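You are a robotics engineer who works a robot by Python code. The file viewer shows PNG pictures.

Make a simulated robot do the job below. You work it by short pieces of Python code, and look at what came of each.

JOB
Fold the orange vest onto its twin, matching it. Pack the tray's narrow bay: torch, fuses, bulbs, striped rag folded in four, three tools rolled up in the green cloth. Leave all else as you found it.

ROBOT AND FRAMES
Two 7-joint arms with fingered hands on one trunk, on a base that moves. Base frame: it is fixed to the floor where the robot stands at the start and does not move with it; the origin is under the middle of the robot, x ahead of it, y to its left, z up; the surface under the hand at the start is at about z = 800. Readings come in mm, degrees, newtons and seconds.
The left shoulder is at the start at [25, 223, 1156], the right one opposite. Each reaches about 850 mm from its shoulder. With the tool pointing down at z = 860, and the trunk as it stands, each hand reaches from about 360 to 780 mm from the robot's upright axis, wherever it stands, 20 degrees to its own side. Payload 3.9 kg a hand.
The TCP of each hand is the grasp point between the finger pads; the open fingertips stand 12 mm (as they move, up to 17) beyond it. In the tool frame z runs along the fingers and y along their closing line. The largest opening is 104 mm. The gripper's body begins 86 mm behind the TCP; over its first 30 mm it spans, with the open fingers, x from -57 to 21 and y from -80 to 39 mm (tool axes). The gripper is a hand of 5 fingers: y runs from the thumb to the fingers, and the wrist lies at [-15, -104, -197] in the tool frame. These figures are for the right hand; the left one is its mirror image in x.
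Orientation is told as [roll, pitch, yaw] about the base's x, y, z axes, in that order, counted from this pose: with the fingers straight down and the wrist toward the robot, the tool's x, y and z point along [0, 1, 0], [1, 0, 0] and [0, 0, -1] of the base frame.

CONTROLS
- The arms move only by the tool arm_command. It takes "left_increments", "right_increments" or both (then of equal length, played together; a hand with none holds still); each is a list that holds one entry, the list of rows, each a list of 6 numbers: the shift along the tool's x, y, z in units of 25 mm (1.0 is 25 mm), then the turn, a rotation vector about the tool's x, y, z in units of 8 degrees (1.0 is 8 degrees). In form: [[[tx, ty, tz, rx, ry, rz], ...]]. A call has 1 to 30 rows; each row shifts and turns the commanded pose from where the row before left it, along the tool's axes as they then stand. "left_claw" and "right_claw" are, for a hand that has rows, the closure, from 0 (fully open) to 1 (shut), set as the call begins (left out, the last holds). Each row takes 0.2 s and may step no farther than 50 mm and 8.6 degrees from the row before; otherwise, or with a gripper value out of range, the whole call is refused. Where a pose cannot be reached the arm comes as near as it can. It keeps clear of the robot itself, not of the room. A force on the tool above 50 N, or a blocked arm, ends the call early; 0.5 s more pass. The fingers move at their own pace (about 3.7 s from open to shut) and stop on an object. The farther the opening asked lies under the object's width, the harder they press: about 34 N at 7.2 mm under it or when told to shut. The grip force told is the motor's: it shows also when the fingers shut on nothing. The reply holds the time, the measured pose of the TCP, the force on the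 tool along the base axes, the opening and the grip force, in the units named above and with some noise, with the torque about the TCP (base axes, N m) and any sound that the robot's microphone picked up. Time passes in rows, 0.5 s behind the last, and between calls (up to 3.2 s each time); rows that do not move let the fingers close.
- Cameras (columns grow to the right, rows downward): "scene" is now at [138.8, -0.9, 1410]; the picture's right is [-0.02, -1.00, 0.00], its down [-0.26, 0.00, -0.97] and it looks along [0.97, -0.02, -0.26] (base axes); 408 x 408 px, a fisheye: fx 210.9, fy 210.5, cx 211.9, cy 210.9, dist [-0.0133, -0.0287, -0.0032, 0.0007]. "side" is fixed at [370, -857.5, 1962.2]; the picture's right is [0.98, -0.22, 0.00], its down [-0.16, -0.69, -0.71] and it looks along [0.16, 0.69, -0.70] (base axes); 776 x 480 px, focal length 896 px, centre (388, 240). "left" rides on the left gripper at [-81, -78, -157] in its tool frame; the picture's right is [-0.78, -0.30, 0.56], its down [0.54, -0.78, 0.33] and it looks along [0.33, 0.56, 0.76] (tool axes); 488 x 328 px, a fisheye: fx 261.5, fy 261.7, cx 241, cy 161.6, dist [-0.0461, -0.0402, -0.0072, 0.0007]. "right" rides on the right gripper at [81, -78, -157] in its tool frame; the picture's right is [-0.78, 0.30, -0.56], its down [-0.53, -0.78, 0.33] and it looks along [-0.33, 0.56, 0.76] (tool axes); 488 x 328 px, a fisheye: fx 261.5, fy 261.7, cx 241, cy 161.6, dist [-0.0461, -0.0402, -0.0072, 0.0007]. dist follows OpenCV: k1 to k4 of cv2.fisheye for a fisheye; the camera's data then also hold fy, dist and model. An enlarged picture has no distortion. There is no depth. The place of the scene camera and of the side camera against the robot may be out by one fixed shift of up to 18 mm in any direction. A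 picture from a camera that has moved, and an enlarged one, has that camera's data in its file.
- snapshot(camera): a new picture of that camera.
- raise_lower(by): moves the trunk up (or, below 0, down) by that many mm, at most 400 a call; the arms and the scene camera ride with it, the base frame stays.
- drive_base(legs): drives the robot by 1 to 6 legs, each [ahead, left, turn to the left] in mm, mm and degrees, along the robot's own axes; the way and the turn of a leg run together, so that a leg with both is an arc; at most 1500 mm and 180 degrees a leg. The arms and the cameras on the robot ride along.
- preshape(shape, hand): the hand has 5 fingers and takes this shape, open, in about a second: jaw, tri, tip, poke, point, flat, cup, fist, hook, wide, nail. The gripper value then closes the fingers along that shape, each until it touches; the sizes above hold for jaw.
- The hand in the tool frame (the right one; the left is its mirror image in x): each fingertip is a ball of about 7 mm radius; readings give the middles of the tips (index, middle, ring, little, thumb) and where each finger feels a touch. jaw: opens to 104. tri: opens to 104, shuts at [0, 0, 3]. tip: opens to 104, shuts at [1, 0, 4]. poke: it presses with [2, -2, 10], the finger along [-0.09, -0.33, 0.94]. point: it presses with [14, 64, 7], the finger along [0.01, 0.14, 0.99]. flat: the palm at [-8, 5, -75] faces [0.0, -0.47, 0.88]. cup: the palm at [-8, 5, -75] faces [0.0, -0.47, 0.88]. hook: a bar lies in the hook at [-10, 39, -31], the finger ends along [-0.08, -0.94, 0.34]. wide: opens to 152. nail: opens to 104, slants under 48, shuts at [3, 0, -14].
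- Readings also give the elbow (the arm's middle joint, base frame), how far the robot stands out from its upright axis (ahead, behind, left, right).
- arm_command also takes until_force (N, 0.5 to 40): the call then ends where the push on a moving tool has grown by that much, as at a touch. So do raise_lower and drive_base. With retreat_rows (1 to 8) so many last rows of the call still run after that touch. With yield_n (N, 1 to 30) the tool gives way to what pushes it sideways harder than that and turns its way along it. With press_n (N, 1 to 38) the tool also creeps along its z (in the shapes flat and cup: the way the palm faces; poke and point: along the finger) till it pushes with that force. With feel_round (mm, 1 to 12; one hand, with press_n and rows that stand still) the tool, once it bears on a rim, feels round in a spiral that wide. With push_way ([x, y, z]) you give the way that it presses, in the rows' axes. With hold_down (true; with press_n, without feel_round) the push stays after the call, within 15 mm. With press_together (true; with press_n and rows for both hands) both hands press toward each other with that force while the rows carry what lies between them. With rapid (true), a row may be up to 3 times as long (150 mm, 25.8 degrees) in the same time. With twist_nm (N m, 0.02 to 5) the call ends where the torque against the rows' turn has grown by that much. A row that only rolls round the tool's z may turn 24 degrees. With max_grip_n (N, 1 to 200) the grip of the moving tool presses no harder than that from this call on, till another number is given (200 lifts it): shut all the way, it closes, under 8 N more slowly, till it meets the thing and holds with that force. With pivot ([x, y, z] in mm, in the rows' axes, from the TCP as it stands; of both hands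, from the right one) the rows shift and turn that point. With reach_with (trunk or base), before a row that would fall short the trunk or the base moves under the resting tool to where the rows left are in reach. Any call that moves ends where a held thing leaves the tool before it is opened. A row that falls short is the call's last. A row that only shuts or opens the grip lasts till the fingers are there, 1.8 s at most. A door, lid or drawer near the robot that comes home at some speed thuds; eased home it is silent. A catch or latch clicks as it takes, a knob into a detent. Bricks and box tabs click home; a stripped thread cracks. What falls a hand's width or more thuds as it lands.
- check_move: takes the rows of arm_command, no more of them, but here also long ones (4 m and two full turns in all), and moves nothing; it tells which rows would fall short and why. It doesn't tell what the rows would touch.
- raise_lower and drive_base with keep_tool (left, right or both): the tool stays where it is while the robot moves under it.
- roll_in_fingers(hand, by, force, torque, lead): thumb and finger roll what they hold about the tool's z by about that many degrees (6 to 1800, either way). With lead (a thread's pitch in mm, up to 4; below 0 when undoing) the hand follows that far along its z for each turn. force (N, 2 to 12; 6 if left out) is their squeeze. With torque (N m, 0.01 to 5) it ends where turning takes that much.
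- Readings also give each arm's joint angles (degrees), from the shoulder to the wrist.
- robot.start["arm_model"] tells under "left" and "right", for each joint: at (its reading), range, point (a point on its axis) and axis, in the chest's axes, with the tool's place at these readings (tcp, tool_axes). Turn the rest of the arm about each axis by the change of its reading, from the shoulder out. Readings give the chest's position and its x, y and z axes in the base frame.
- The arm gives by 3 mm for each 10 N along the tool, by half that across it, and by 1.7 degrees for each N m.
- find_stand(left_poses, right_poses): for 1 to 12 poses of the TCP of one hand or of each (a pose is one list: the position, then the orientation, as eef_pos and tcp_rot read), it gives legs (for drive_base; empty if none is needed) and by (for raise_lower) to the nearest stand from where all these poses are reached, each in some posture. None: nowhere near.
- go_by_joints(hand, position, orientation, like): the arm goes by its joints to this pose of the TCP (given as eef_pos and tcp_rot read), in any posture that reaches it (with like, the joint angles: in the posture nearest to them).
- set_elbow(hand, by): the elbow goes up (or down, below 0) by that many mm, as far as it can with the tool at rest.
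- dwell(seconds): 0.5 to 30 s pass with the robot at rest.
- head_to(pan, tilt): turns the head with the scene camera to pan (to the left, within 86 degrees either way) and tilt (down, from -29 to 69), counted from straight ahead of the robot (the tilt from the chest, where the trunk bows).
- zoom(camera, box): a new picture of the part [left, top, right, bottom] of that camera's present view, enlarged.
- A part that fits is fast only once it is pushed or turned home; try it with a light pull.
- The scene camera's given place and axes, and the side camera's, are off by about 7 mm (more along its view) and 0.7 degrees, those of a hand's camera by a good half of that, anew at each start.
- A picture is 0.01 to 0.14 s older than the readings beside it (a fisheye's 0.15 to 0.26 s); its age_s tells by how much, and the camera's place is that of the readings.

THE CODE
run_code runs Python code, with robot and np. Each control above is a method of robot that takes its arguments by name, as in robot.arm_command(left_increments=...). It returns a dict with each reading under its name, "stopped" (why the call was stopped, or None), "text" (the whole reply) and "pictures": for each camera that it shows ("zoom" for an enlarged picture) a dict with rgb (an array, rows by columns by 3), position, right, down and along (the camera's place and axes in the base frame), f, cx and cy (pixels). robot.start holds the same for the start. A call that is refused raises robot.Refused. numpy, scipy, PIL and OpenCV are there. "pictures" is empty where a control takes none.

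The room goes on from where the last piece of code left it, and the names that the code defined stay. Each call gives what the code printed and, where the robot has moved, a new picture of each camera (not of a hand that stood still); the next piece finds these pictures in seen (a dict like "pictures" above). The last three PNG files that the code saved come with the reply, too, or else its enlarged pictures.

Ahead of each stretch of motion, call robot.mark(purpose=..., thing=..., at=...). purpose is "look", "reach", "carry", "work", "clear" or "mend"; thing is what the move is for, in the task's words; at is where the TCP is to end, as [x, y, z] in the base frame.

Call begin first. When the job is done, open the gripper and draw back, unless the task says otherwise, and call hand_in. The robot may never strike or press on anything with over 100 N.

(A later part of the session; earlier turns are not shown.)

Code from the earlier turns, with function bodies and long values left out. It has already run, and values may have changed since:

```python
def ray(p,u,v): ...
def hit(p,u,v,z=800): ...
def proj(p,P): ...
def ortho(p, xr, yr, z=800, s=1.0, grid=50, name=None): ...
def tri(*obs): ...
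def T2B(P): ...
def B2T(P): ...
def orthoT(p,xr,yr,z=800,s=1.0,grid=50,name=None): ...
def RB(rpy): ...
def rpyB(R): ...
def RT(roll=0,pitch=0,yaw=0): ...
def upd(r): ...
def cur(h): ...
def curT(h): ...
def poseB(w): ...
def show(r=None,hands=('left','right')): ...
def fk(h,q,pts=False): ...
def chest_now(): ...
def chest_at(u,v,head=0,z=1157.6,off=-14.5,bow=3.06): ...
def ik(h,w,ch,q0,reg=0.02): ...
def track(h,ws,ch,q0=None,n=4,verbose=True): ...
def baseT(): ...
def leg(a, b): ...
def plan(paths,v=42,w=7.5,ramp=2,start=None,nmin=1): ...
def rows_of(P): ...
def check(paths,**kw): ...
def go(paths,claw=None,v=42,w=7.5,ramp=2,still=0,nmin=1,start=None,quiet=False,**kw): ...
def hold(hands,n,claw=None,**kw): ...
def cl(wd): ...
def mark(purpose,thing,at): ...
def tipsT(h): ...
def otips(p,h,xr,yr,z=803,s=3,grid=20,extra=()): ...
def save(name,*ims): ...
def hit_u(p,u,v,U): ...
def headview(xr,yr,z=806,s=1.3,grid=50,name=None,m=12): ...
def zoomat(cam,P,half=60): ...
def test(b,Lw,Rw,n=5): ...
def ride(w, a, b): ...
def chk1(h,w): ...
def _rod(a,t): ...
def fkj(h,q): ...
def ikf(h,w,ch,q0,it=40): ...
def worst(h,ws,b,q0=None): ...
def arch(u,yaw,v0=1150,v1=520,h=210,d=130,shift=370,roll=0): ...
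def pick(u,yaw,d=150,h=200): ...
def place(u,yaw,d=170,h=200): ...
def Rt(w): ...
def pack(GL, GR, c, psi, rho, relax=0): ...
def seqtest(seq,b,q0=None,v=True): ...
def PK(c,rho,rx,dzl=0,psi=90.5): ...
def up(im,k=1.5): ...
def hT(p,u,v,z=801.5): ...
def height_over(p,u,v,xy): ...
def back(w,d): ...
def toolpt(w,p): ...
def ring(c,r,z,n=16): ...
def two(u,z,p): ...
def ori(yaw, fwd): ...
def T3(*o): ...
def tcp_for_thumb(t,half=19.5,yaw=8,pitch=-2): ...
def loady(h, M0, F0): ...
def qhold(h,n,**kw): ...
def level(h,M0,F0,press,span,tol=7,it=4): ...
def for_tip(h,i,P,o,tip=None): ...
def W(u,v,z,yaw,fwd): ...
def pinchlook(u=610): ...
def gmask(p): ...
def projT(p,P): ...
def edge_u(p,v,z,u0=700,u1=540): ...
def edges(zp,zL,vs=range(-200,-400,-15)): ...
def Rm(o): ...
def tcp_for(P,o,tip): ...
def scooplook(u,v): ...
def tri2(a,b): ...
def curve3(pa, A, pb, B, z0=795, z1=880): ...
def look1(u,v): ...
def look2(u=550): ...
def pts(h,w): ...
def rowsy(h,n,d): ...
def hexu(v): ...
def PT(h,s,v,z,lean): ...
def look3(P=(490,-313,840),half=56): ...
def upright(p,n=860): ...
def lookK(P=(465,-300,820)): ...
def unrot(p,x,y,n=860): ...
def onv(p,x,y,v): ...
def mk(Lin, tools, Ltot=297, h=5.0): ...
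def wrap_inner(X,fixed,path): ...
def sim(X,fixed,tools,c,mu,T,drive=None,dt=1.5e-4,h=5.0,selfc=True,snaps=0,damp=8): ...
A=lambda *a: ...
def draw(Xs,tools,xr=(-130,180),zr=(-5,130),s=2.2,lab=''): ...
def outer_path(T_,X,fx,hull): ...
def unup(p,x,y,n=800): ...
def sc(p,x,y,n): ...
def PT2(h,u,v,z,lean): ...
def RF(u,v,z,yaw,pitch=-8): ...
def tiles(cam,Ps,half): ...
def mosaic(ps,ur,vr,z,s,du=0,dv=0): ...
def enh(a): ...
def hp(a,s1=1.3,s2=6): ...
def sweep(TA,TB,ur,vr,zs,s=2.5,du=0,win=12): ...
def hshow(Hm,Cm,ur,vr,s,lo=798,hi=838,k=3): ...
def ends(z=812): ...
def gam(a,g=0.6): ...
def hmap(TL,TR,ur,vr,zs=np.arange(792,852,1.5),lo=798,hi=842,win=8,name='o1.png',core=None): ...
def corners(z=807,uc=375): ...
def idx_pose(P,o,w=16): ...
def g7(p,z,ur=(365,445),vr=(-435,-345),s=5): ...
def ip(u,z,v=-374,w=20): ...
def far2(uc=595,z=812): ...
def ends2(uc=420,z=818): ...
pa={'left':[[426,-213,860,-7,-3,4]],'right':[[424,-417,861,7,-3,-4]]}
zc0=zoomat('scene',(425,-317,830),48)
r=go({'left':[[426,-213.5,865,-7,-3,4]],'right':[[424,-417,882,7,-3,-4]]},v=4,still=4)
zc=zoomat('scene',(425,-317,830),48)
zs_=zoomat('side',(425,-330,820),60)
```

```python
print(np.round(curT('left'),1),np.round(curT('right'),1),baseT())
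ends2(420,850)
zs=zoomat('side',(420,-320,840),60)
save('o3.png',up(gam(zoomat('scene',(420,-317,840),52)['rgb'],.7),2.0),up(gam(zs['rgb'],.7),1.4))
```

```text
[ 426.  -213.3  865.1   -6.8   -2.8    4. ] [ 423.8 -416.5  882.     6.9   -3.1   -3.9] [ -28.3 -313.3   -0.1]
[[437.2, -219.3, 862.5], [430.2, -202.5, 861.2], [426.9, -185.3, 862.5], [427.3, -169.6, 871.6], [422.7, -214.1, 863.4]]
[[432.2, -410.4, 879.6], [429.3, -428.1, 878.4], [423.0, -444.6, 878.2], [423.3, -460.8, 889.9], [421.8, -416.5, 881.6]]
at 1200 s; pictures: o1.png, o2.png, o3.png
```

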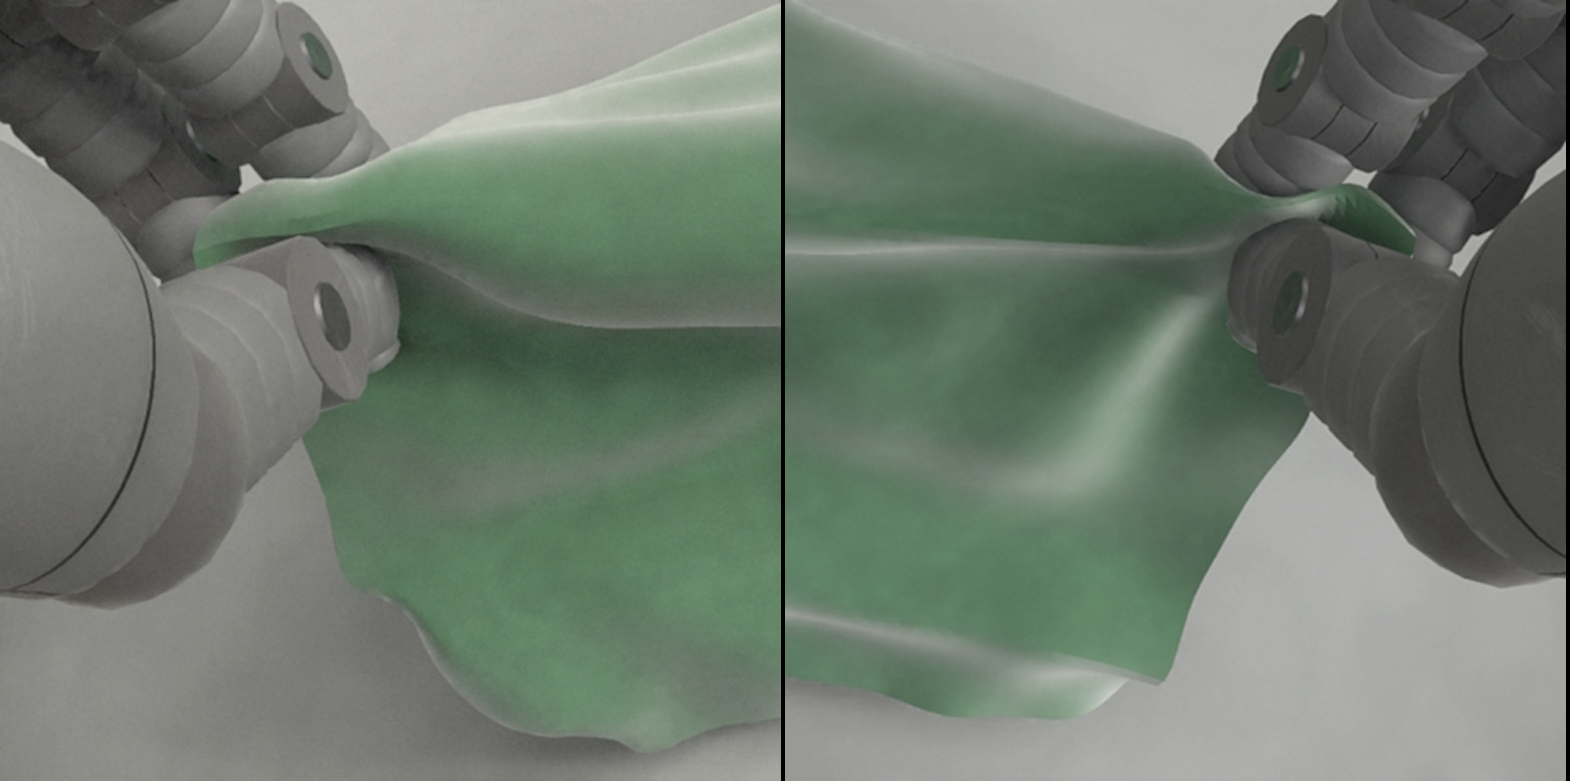

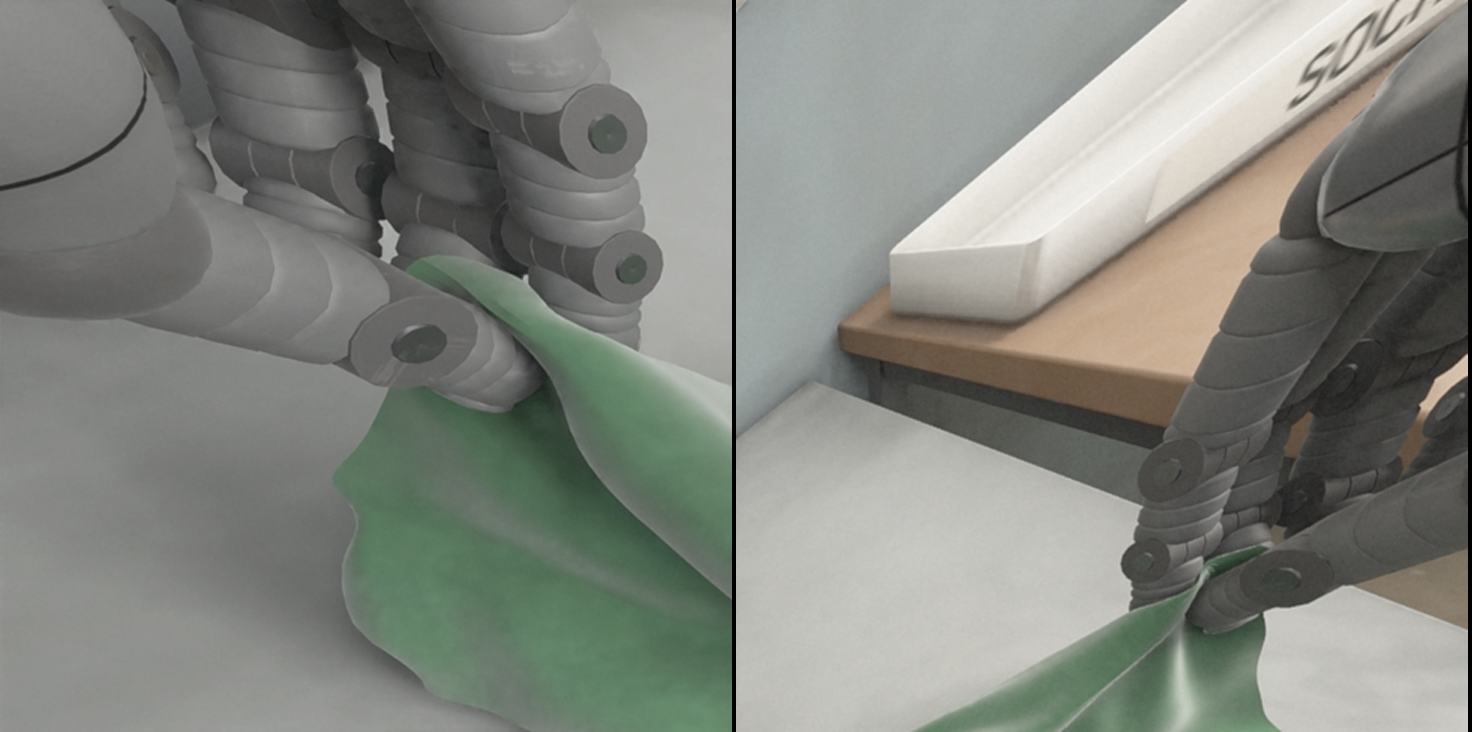

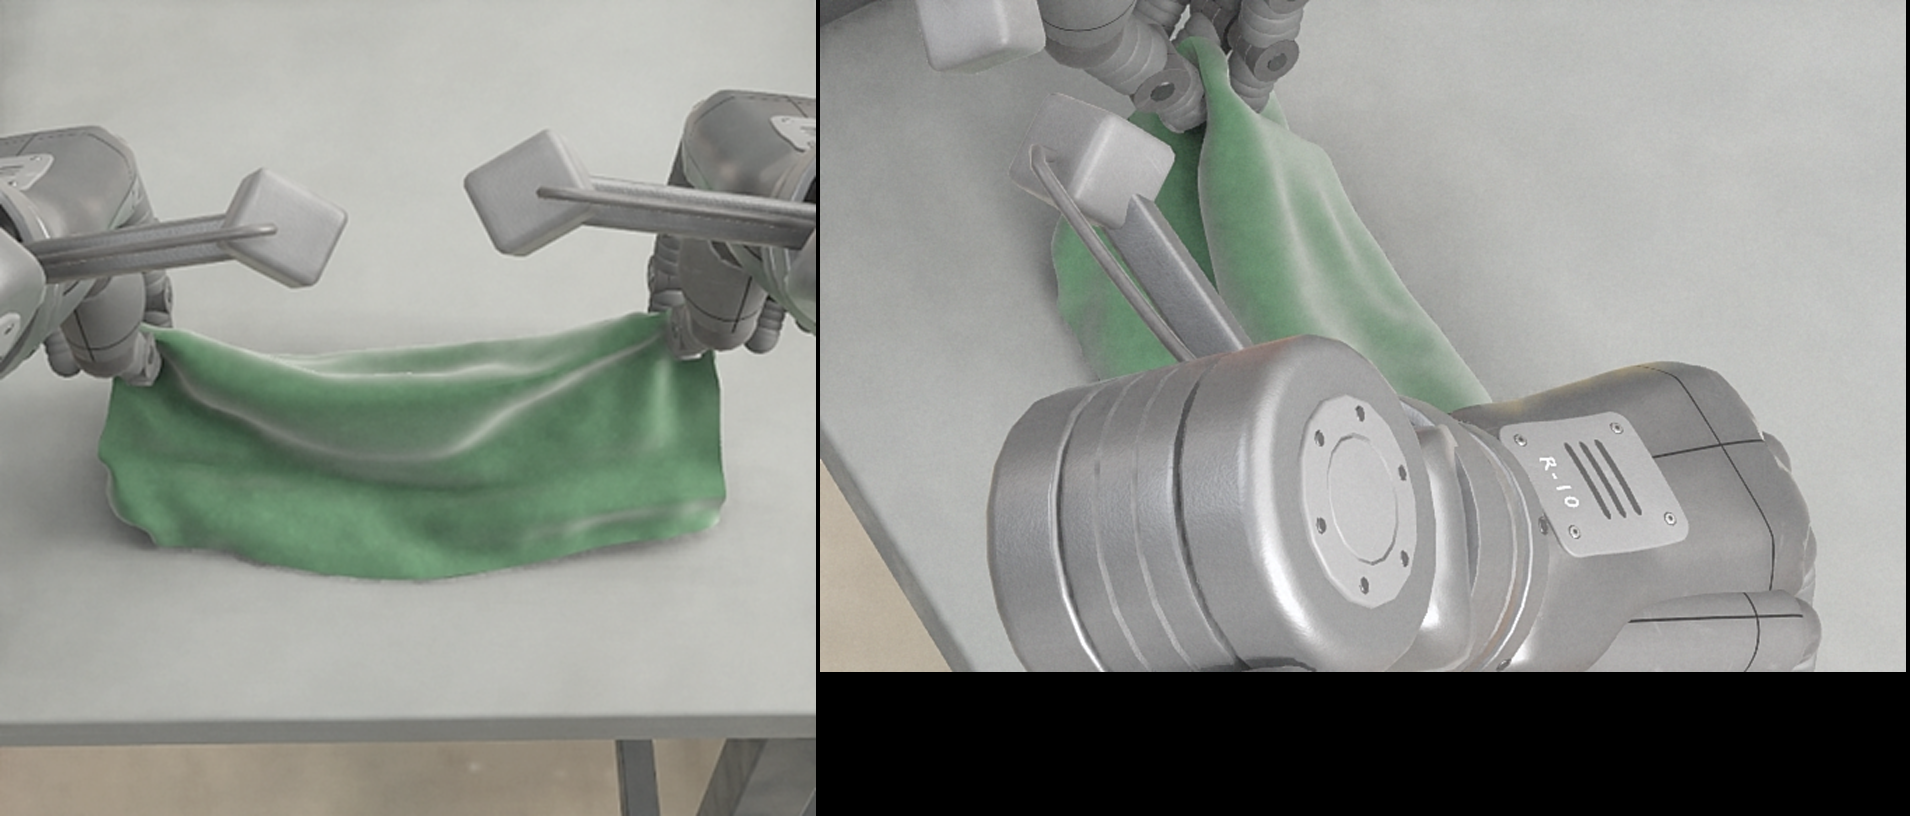

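```python
mark('mend','rolled-up tools',(400,-415,840))
r=go({'right':[[412,-417,868,7,-3,-4],[400,-415,842,7,-3,-3]]},v=9,still=3)
r=hold(['left','right'],3)
ends2(420,835)
```

```text
R [ 399.9 -415.6  842.1    7.1   -3.    -2.8] F [0.6 0.1 0.2] w 0.5 g 34.1 q [35, 33, -52, 125, 15, -90, 65]
t 1202.6 base [ -28.3 -313.3] -0.1 chest [ -41.3 -315.3 1163. ] trunk [-277.0, 114.0]
L [ 425.9 -213.5  865.2   -6.7   -2.8    4. ] F [ 0.2 -0.8 -1.1] w 1.4 g 34.3 q [28, 21, -36, 122, 10, -96, 48]
R [ 399.9 -415.7  842.2    7.    -3.    -2.8] F [0.4 0.1 0.2] w 0.5 g 33.8 q [35, 33, -52, 125, 15, -90, 65]
t 1203.3 base [ -28.3 -313.3] -0.1 chest [ -41.3 -315.3 1163. ] trunk [-277.0, 114.0]
[[437.1, -219.4, 862.6], [430.0, -202.7, 861.3], [426.8, -185.5, 862.7], [427.1, -169.7, 871.8], [422.5, -214.3, 863.5]]
[[408.1, -409.4, 839.8], [405.5, -427.1, 838.5], [399.6, -443.7, 838.3], [400.2, -460.0, 850.0], [397.8, -415.7, 841.8]]
at 1203 s; pictures: scene, right, side, o1.png, o2.png, o3.png
```

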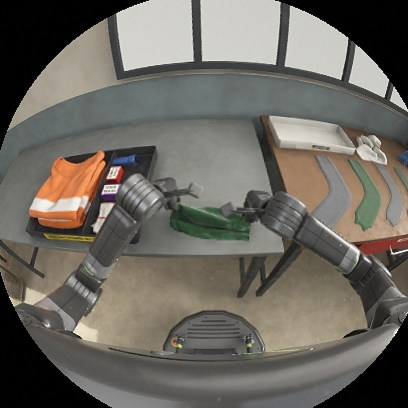

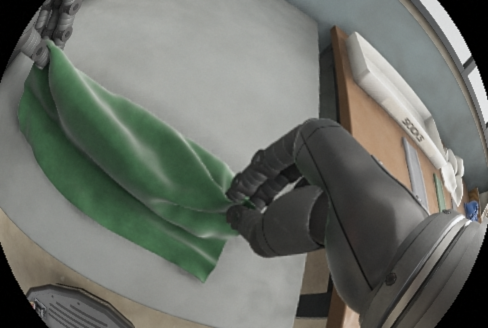

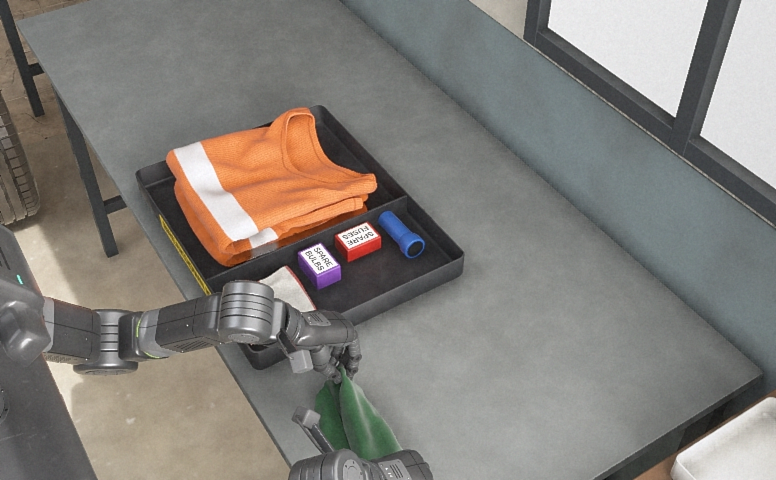

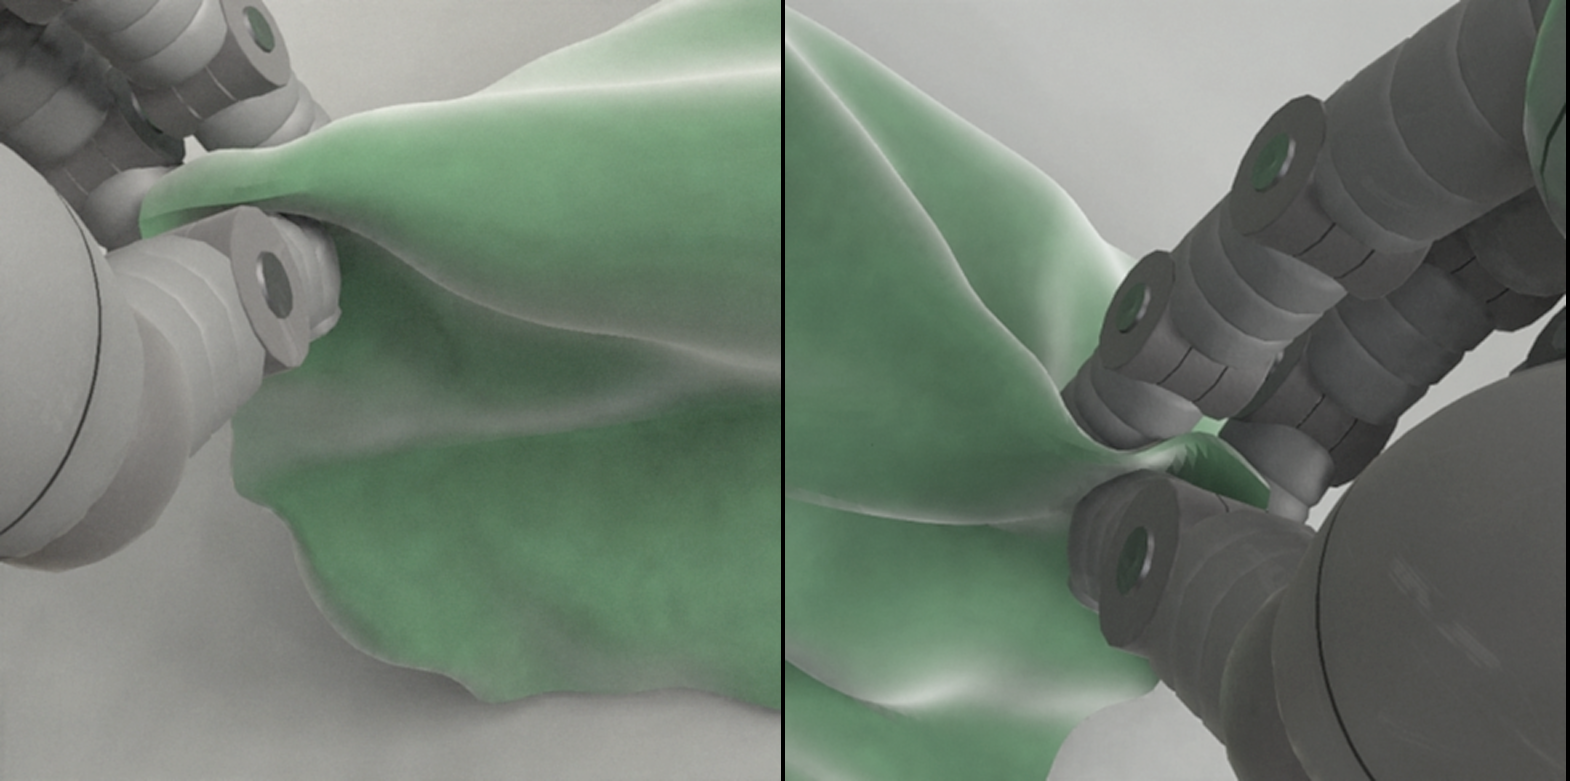

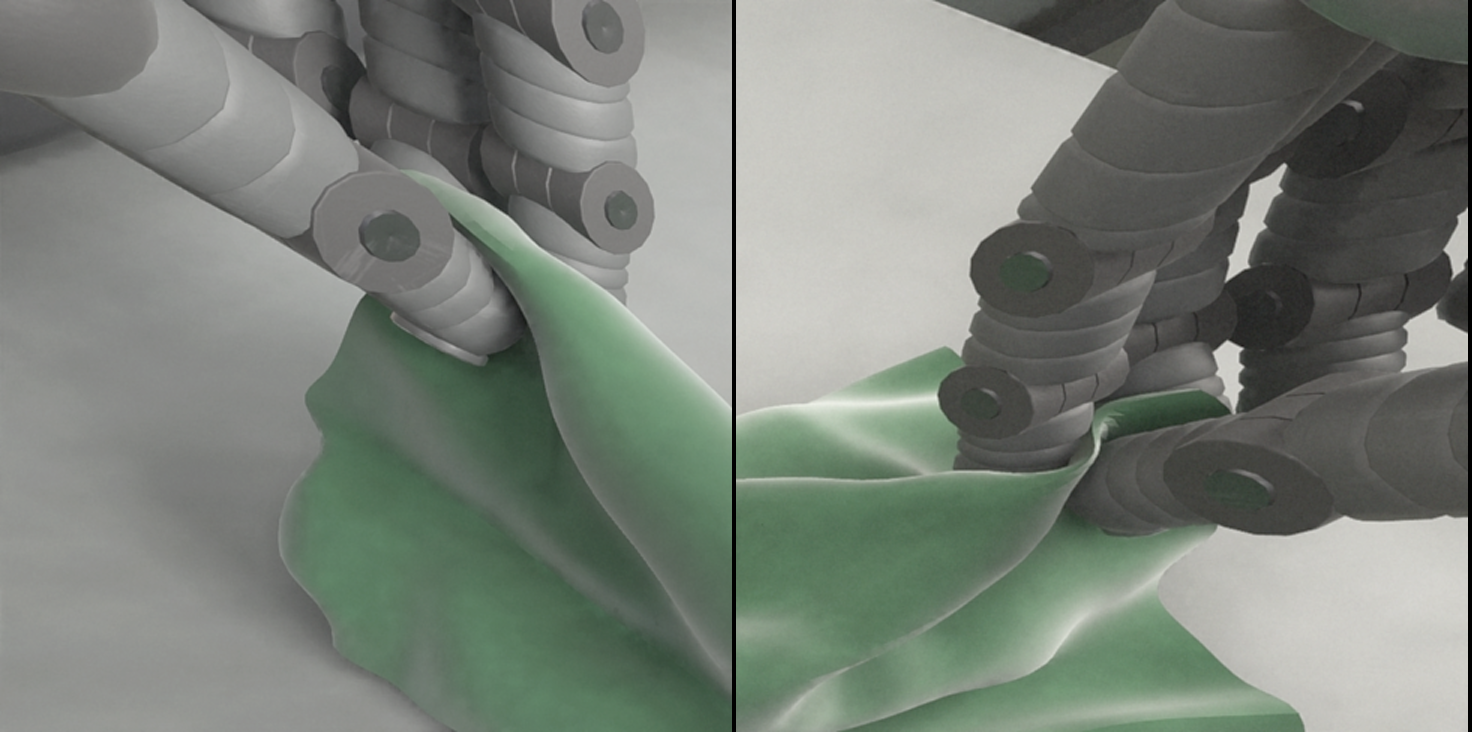

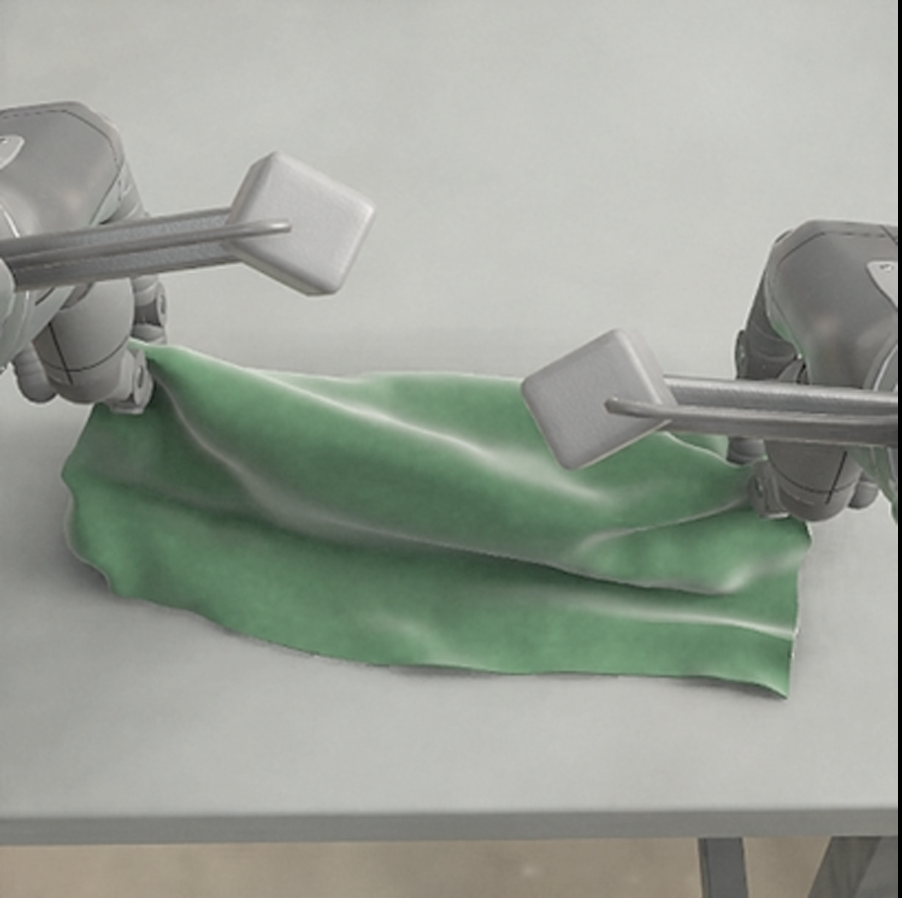

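```python
for wl in ([426,-213,885,-15,-3,4],[426,-213,890,-20,-3,0],[426,-213,890,-20,-3,-10]):
  for wr in ([430,-362,814,6,-3,0],[430,-362,870,6,-3,0],[430,-362,814,8,-3,8]):
    a=pts('left',wl); b=pts('right',wr)
    print(wl,wr,a['cam'],b['cam'],round(np.linalg.norm(np.array(a['cam'])-b['cam'])), a['wrist'],a['little'])
```

```text
[426, -213, 885, -15, -3, 4] [430, -362, 814, 6, -3, 0] [342, -257, 1053] [343, -298, 974] 89 [308, -156, 1066] [454, -147, 932]
[426, -213, 885, -15, -3, 4] [430, -362, 870, 6, -3, 0] [342, -257, 1053] [343, -298, 1030] 47 [308, -156, 1066] [454, -147, 932]
[426, -213, 885, -15, -3, 4] [430, -362, 814, 8, -3, 8] [342, -257, 1053] [336, -316, 976] 97 [308, -156, 1066] [454, -147, 932]
[426, -213, 890, -20, -3, 0] [430, -362, 814, 6, -3, 0] [339, -235, 1061] [343, -298, 974] 107 [313, -132, 1064] [459, -145, 931]
[426, -213, 890, -20, -3, 0] [430, -362, 870, 6, -3, 0] [339, -235, 1061] [343, -298, 1030] 70 [313, -132, 1064] [459, -145, 931]
[426, -213, 890, -20, -3, 0] [430, -362, 814, 8, -3, 8] [339, -235, 1061] [336, -316, 976] 117 [313, -132, 1064] [459, -145, 931]
[426, -213, 890, -20, -3, -10] [430, -362, 814, 6, -3, 0] [336, -220, 1061] [343, -298, 974] 117 [329, -113, 1064] [470, -152, 931]
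[426, -213, 890, -20, -3, -10] [430, -362, 870, 6, -3, 0] [336, -220, 1061] [343, -298, 1030] 84 [329, -113, 1064] [470, -152, 931]
[426, -213, 890, -20, -3, -10] [430, -362, 814, 8, -3, 8] [336, -220, 1061] [336, -316, 976] 128 [329, -113, 1064] [470, -152, 931]
at 1203 s; pictures: none, as the robot has not moved
```

```python
mark('reach','rolled-up tools',(428,-390,872))
r=go({'right':[[395,-416,834,7,-3,-3]]},v=5,still=1)
r=hold(['right'],4,claw={'right':cl(24)})
r=go({'left':[[426,-213,866,-12,-3,2],[426,-213,868,-20,-3,-3]],'right':[[398,-420,868,7,-3,-2],[428,-395,876,6,-3,2]]},claw={'right':cl(88)},v=14,still=4)
Ps=[(u,v,820) for u in (390,450) for v in (-260,-330,-400)]
TL=tiles('left',Ps,55); TR=tiles('right',Ps,55)
Hm,Cm=hmap(TL,TR,(335,490),(-450,-190),zs=np.arange(795,880,1.5),lo=798,hi=865,core=((370,460),(-380,-260)))
zc=zoomat('scene',(415,-317,825),48); save('o3.png',up(gam(zc['rgb'],.7),2.2))
save('o2.png',up(gam(zoomat('left',(425,-340,820),75)['rgb'],.7),1.8),up(gam(zoomat('right',(425,-340,820),95)['rgb'],.7),1.8))
```

```text
R [ 394.5 -416.2  833.6    7.    -3.    -2.8] F [0.6 0.2 0.4] w 0.5 g 34.3 q [34, 34, -53, 125, 14, -89, 66]
t 1204.7 base [ -28.3 -313.3] -0.1 chest [ -41.3 -315.4 1163. ] trunk [-277.0, 114.0]
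R [ 394.5 -415.7  834.     7.1   -3.    -2.8] F [0.2 0.3 0.4] w 24.2 g 0.1 q [34, 34, -53, 125, 14, -89, 66]
t 1206.3 base [ -28.4 -313.3] -0.1 chest [ -41.4 -315.4 1163. ] trunk [-277.0, 114.0]
L [ 426.5 -212.3  868.1  -20.4   -3.2   -2.8] F [ 0.2 -0.7 -1.3] w 1.4 g 33.9 q [22, 26, -26, 122, 27, -81, 43]
R [ 428.4 -394.8  875.9    6.2   -2.8    1.5] F [ 0.3 -0.1  0.1] w 89.2 g 0.1 q [43, 29, -51, 121, 21, -92, 60]
t 1208.8 base [ -28.4 -313.3] -0.1 chest [ -41.2 -315.  1162.7] trunk [-277.0, 114.0]
du 0.6 0.74
v:  [-210, -230, -250, -270, -290, -310, -330, -350, -370, -390, -410, -430]
480 [0, 0, 0, 0, 795, 0, 0, 0, 807, 0, 0, 0]
470 [0, 0, 0, 807, 810, 810, 0, 805, 799, 876, 870, 0]
460 [0, 0, 0, 822, 825, 828, 825, 816, 817, 817, 879, 0]
450 [0, 879, 0, 841, 841, 840, 834, 829, 828, 826, 825, 0]
440 [0, 0, 865, 856, 853, 843, 838, 849, 831, 829, 826, 0]
430 [0, 0, 873, 861, 877, 846, 838, 834, 832, 829, 828, 877]
420 [0, 799, 873, 867, 0, 849, 843, 810, 834, 831, 0, 873]
410 [0, 808, 841, 867, 861, 0, 846, 840, 837, 834, 0, 0]
400 [0, 817, 813, 817, 853, 855, 0, 841, 837, 837, 0, 0]
390 [810, 0, 810, 808, 825, 825, 847, 846, 841, 838, 834, 0]
380 [805, 801, 0, 0, 807, 828, 822, 819, 840, 831, 837, 0]
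370 [0, 799, 795, 0, 807, 807, 810, 813, 810, 871, 829, 0]
360 [0, 0, 795, 795, 795, 873, 0, 0, 0, 0, 810, 810]
350 [0, 0, 0, 795, 795, 795, 0, 795, 795, 795, 804, 0]
340 [0, 0, 0, 0, 0, 0, 0, 0, 0, 795, 795, 0]
at 1209 s; pictures: scene, right, left, side, o1.png, o3.png, o2.png
```

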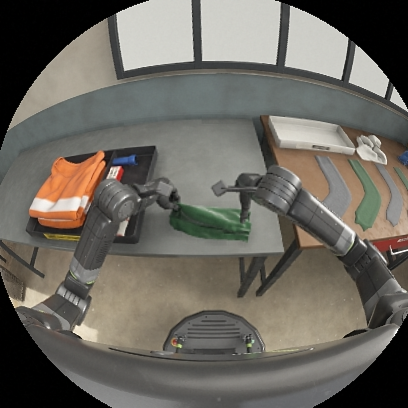

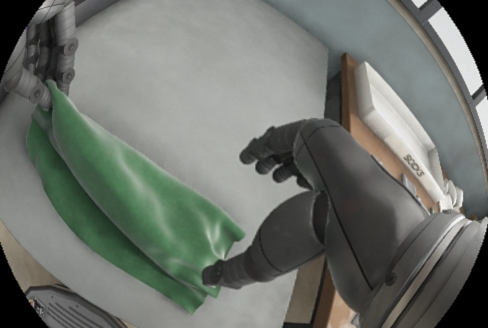

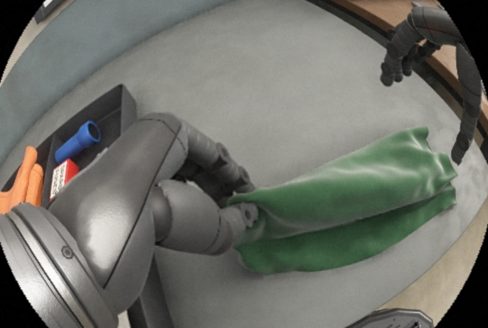

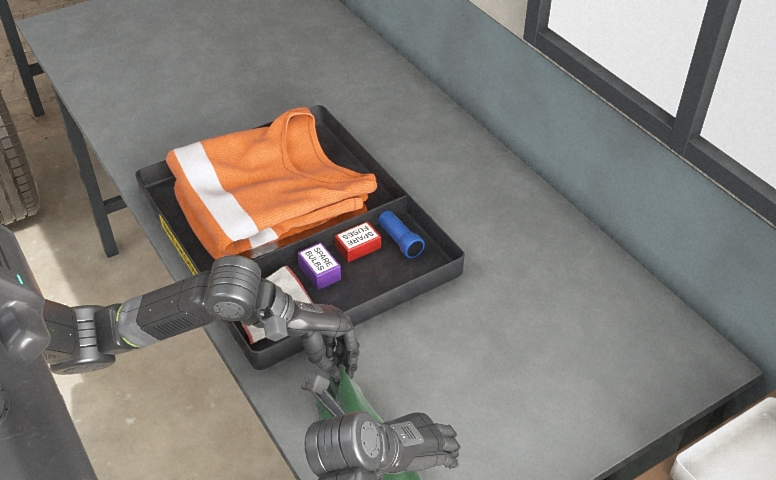

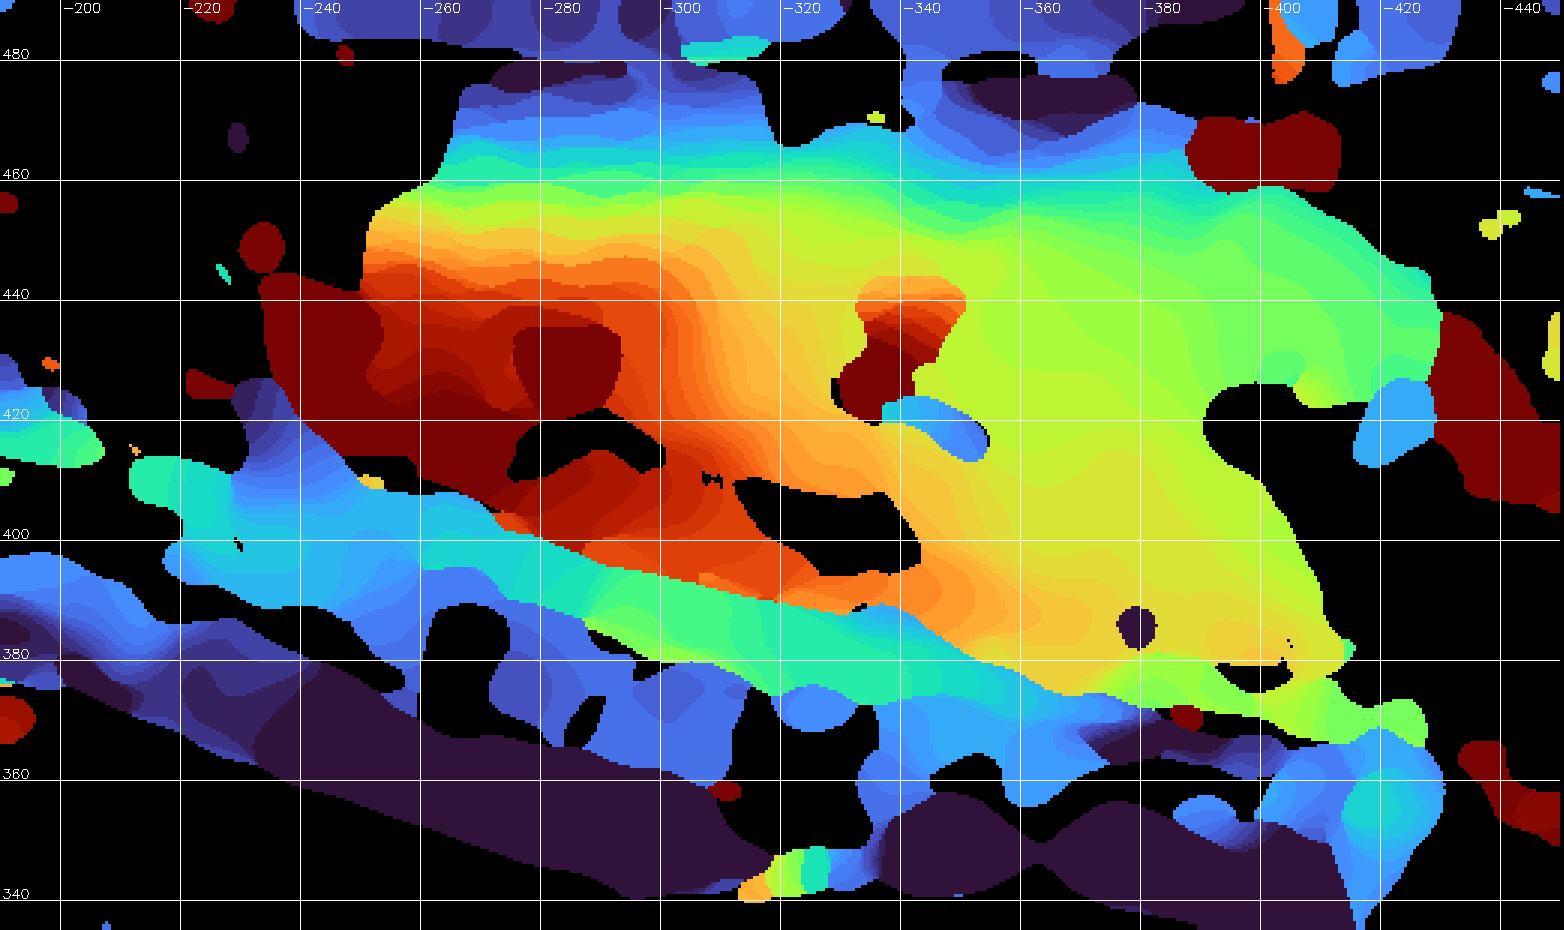

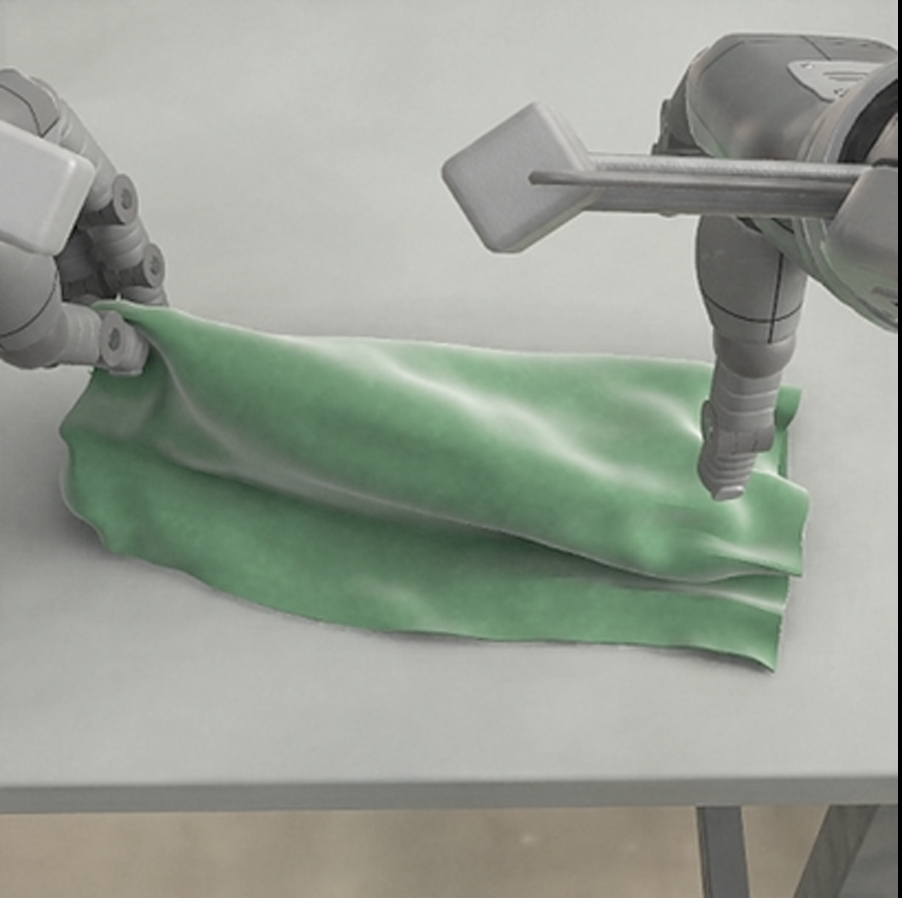

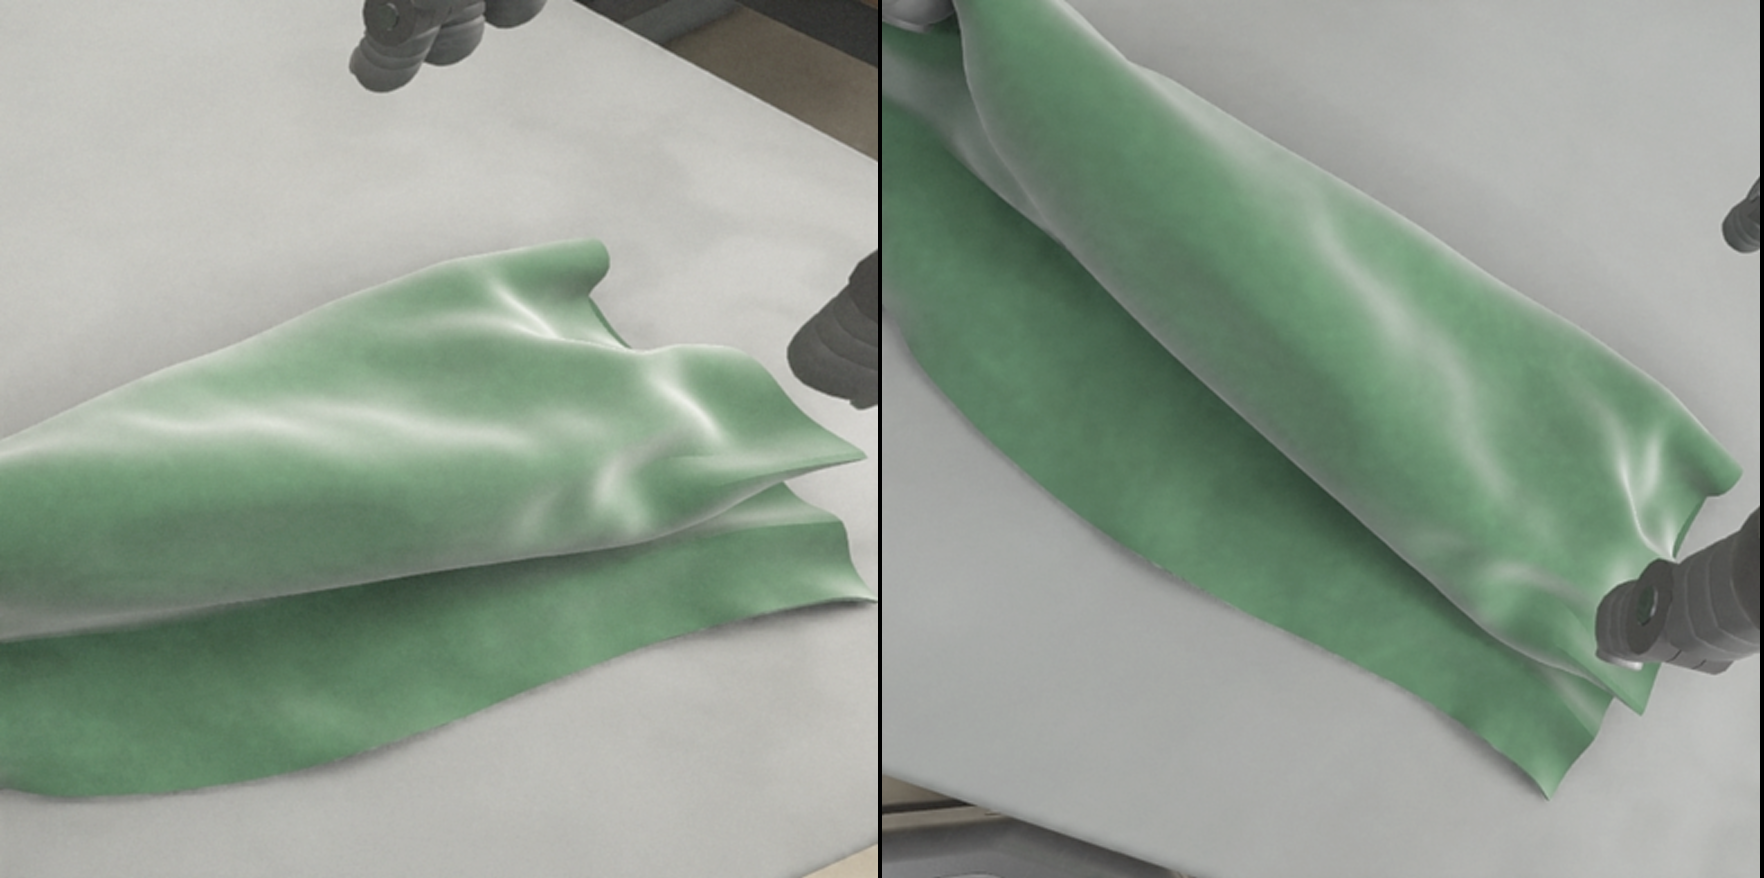

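```python
def camview(h,w,P):
    R=Rm(w[3:]); m=-1 if h=='left' else 1
    c=np.array(w[:3])+R@np.array([81*m,-78,-157.])
    rt=R@np.array([-0.78,0.30*m,-0.56*m]); dn=R@np.array([-0.53*m,-0.78,0.33]); al=R@np.array([-0.33*m,0.56,0.76])
    d=np.array(P)-c; x,y,z=d@rt,d@dn,d@al; th=np.arctan2(np.hypot(x,y),z); rr=261.5*th*(1-0.046*th**2-0.04*th**4)
    return c,241+rr*x/np.hypot(x,y),161.6+rr*y/np.hypot(x,y),np.degrees(np.arctan2(-d[2],np.hypot(d[0],d[1]))),np.degrees(np.arctan2(d[1],d[0])),np.linalg.norm(d)
res=[]
for yaw in (30,45,60,75):
  for pit in (0,-15,-30):
    for rol in (0,15,30):
      for u in (460,500,540):
        for v in (-470,-510):
          w=[u,v,865,rol,pit,yaw]; c,px,py,el,az,d=camview('right',w,(420,-420,815))
          if 25<px<460 and 25<py<305 and az>55: res.append((round(el),round(az),round(d),w,c.round().tolist(),round(px),round(py),pts('right',w)['wrist']))
res.sort(key=lambda a:a[0])
for a in res[:25]: print(a)
zz=zoomat('right',(410,-425,820),40); save('o1.png',up(gam(zz['rgb'],.7),2),up(gam(zoomat('left',(400,-425,820),25)['rgb'],.7),2))
```

```text
(32, 110, 306, [540, -510, 865, 30, -30, 75], [508.0, -663.0, 979.0], 124, 174, [603, -705, 954])
(33, 70, 267, [460, -510, 865, 0, -30, 75], [344.0, -630.0, 962.0], 159, 157, [426, -696, 984])
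(34, 92, 293, [460, -510, 865, 30, -30, 75], [428.0, -663.0, 979.0], 191, 187, [523, -705, 954])
(34, 101, 297, [500, -510, 865, 30, -30, 75], [468.0, -663.0, 979.0], 156, 181, [563, -705, 954])
(35, 82, 283, [460, -510, 865, 30, -30, 60], [389.0, -649.0, 979.0], 169, 190, [471, -714, 954])
(35, 102, 286, [540, -510, 865, 30, -30, 60], [469.0, -649.0, 979.0], 98, 186, [551, -714, 954])
(35, 80, 259, [500, -510, 865, 0, -30, 75], [384.0, -630.0, 962.0], 124, 142, [466, -696, 984])
(35, 91, 256, [540, -510, 865, 0, -30, 75], [424.0, -630.0, 962.0], 90, 125, [506, -696, 984])
(35, 81, 282, [460, -510, 865, 15, -30, 75], [384.0, -649.0, 975.0], 173, 173, [476, -704, 974])
(35, 91, 280, [500, -510, 865, 15, -30, 75], [424.0, -649.0, 975.0], 138, 162, [516, -704, 974])
(35, 101, 283, [540, -510, 865, 15, -30, 75], [464.0, -649.0, 975.0], 104, 151, [556, -704, 974])
(36, 60, 251, [460, -510, 865, 0, -30, 60], [317.0, -596.0, 962.0], 139, 157, [379, -681, 984])
(36, 92, 282, [500, -510, 865, 30, -30, 60], [429.0, -649.0, 979.0], 133, 189, [511, -714, 954])
(37, 73, 271, [460, -510, 865, 30, -30, 45], [356.0, -626.0, 979.0], 149, 197, [417, -710, 954])
(37, 71, 269, [460, -510, 865, 15, -30, 60], [351.0, -624.0, 975.0], 152, 175, [425, -701, 974])
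(37, 113, 275, [540, -470, 865, 30, -30, 75], [508.0, -623.0, 979.0], 111, 193, [603, -665, 954])
(38, 83, 264, [500, -510, 865, 30, -30, 45], [396.0, -626.0, 979.0], 112, 201, [457, -710, 954])
(38, 94, 264, [540, -510, 865, 30, -30, 45], [436.0, -626.0, 979.0], 76, 205, [497, -710, 954])
(38, 70, 238, [500, -510, 865, 0, -30, 60], [357.0, -596.0, 962.0], 102, 148, [419, -681, 984])
(38, 82, 262, [500, -510, 865, 15, -30, 60], [391.0, -624.0, 975.0], 115, 169, [465, -701, 974])
(38, 93, 260, [540, -510, 865, 15, -30, 60], [431.0, -624.0, 975.0], 78, 163, [505, -701, 974])
(38, 66, 237, [460, -470, 865, 0, -30, 75], [344.0, -590.0, 962.0], 158, 185, [426, -656, 984])
(38, 103, 265, [500, -470, 865, 30, -30, 75], [468.0, -623.0, 979.0], 147, 201, [563, -665, 954])
(39, 61, 254, [460, -510, 865, 15, -30, 45], [325.0, -592.0, 975.0], 133, 181, [377, -686, 974])
(39, 92, 261, [460, -470, 865, 30, -30, 75], [428.0, -623.0, 979.0], 186, 209, [523, -665, 954])
at 1209 s; pictures: o1.png
```

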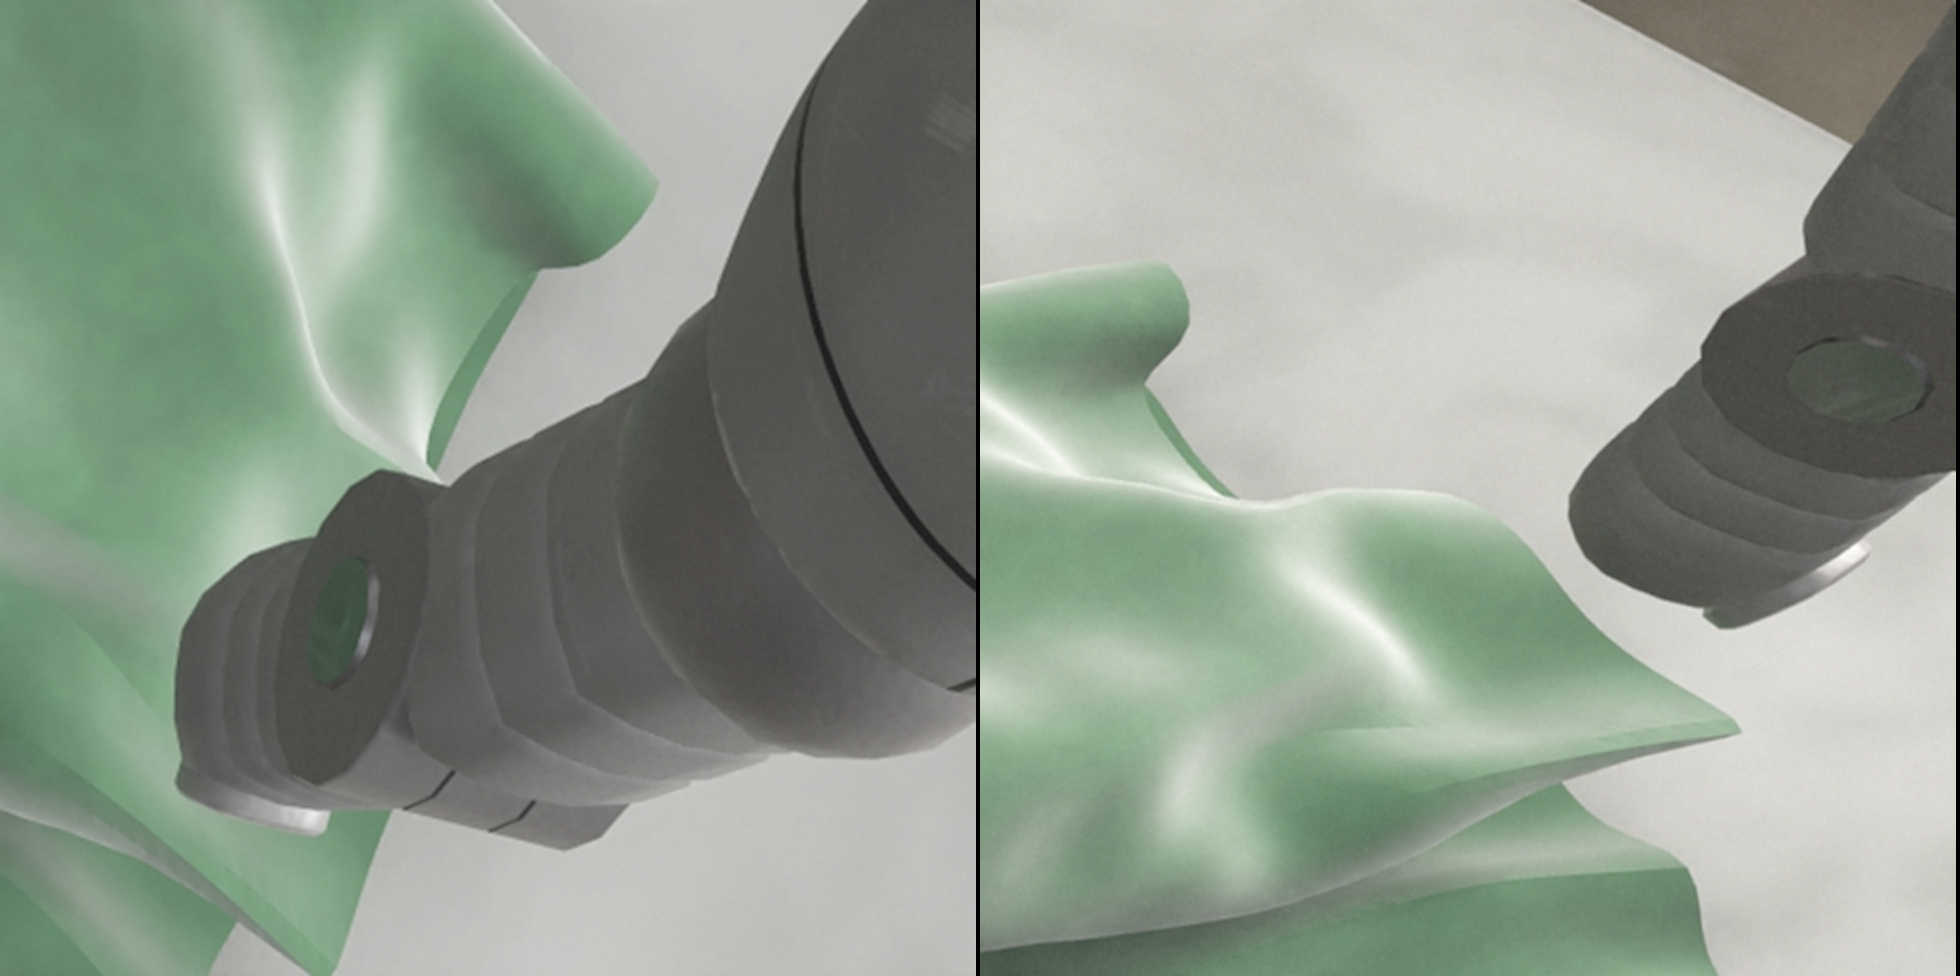

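```python
wp=[[450,-450,878,8,-12,30],[480,-505,865,12,-30,68]]
print(check({'right':wp},v=30)['text'][:600])
print(camview('right',wp[-1],(410,-420,815)))
```

```text
12 rows; every row is in reach
right fingertips at the last pose, as now bent (base frame): [[611.0, -281.0, 889.0], [628.0, -280.0, 886.0], [646.0, -281.0, 886.0], [663.0, -289.0, 896.0], [613.0, -370.0, 837.0]]
every row is in reach
right fingertips at the last pose, as now bent (base frame): [[611.0, -281.0, 889.0], [628.0, -280.0, 886.0], [646.0, -281.0, 886.0], [663.0, -289.0, 896.0], [613.0, -370.0, 837.0]]
(array([ 379.6, -629.2,  973.6]), np.float64(132.9938938479761), np.float64(166.13239190955474), np.float64(36.87760232111664), np.float64(81.72616165494175), np.float64(264.25163416964796))
at 1209 s; pictures: scene, side
```

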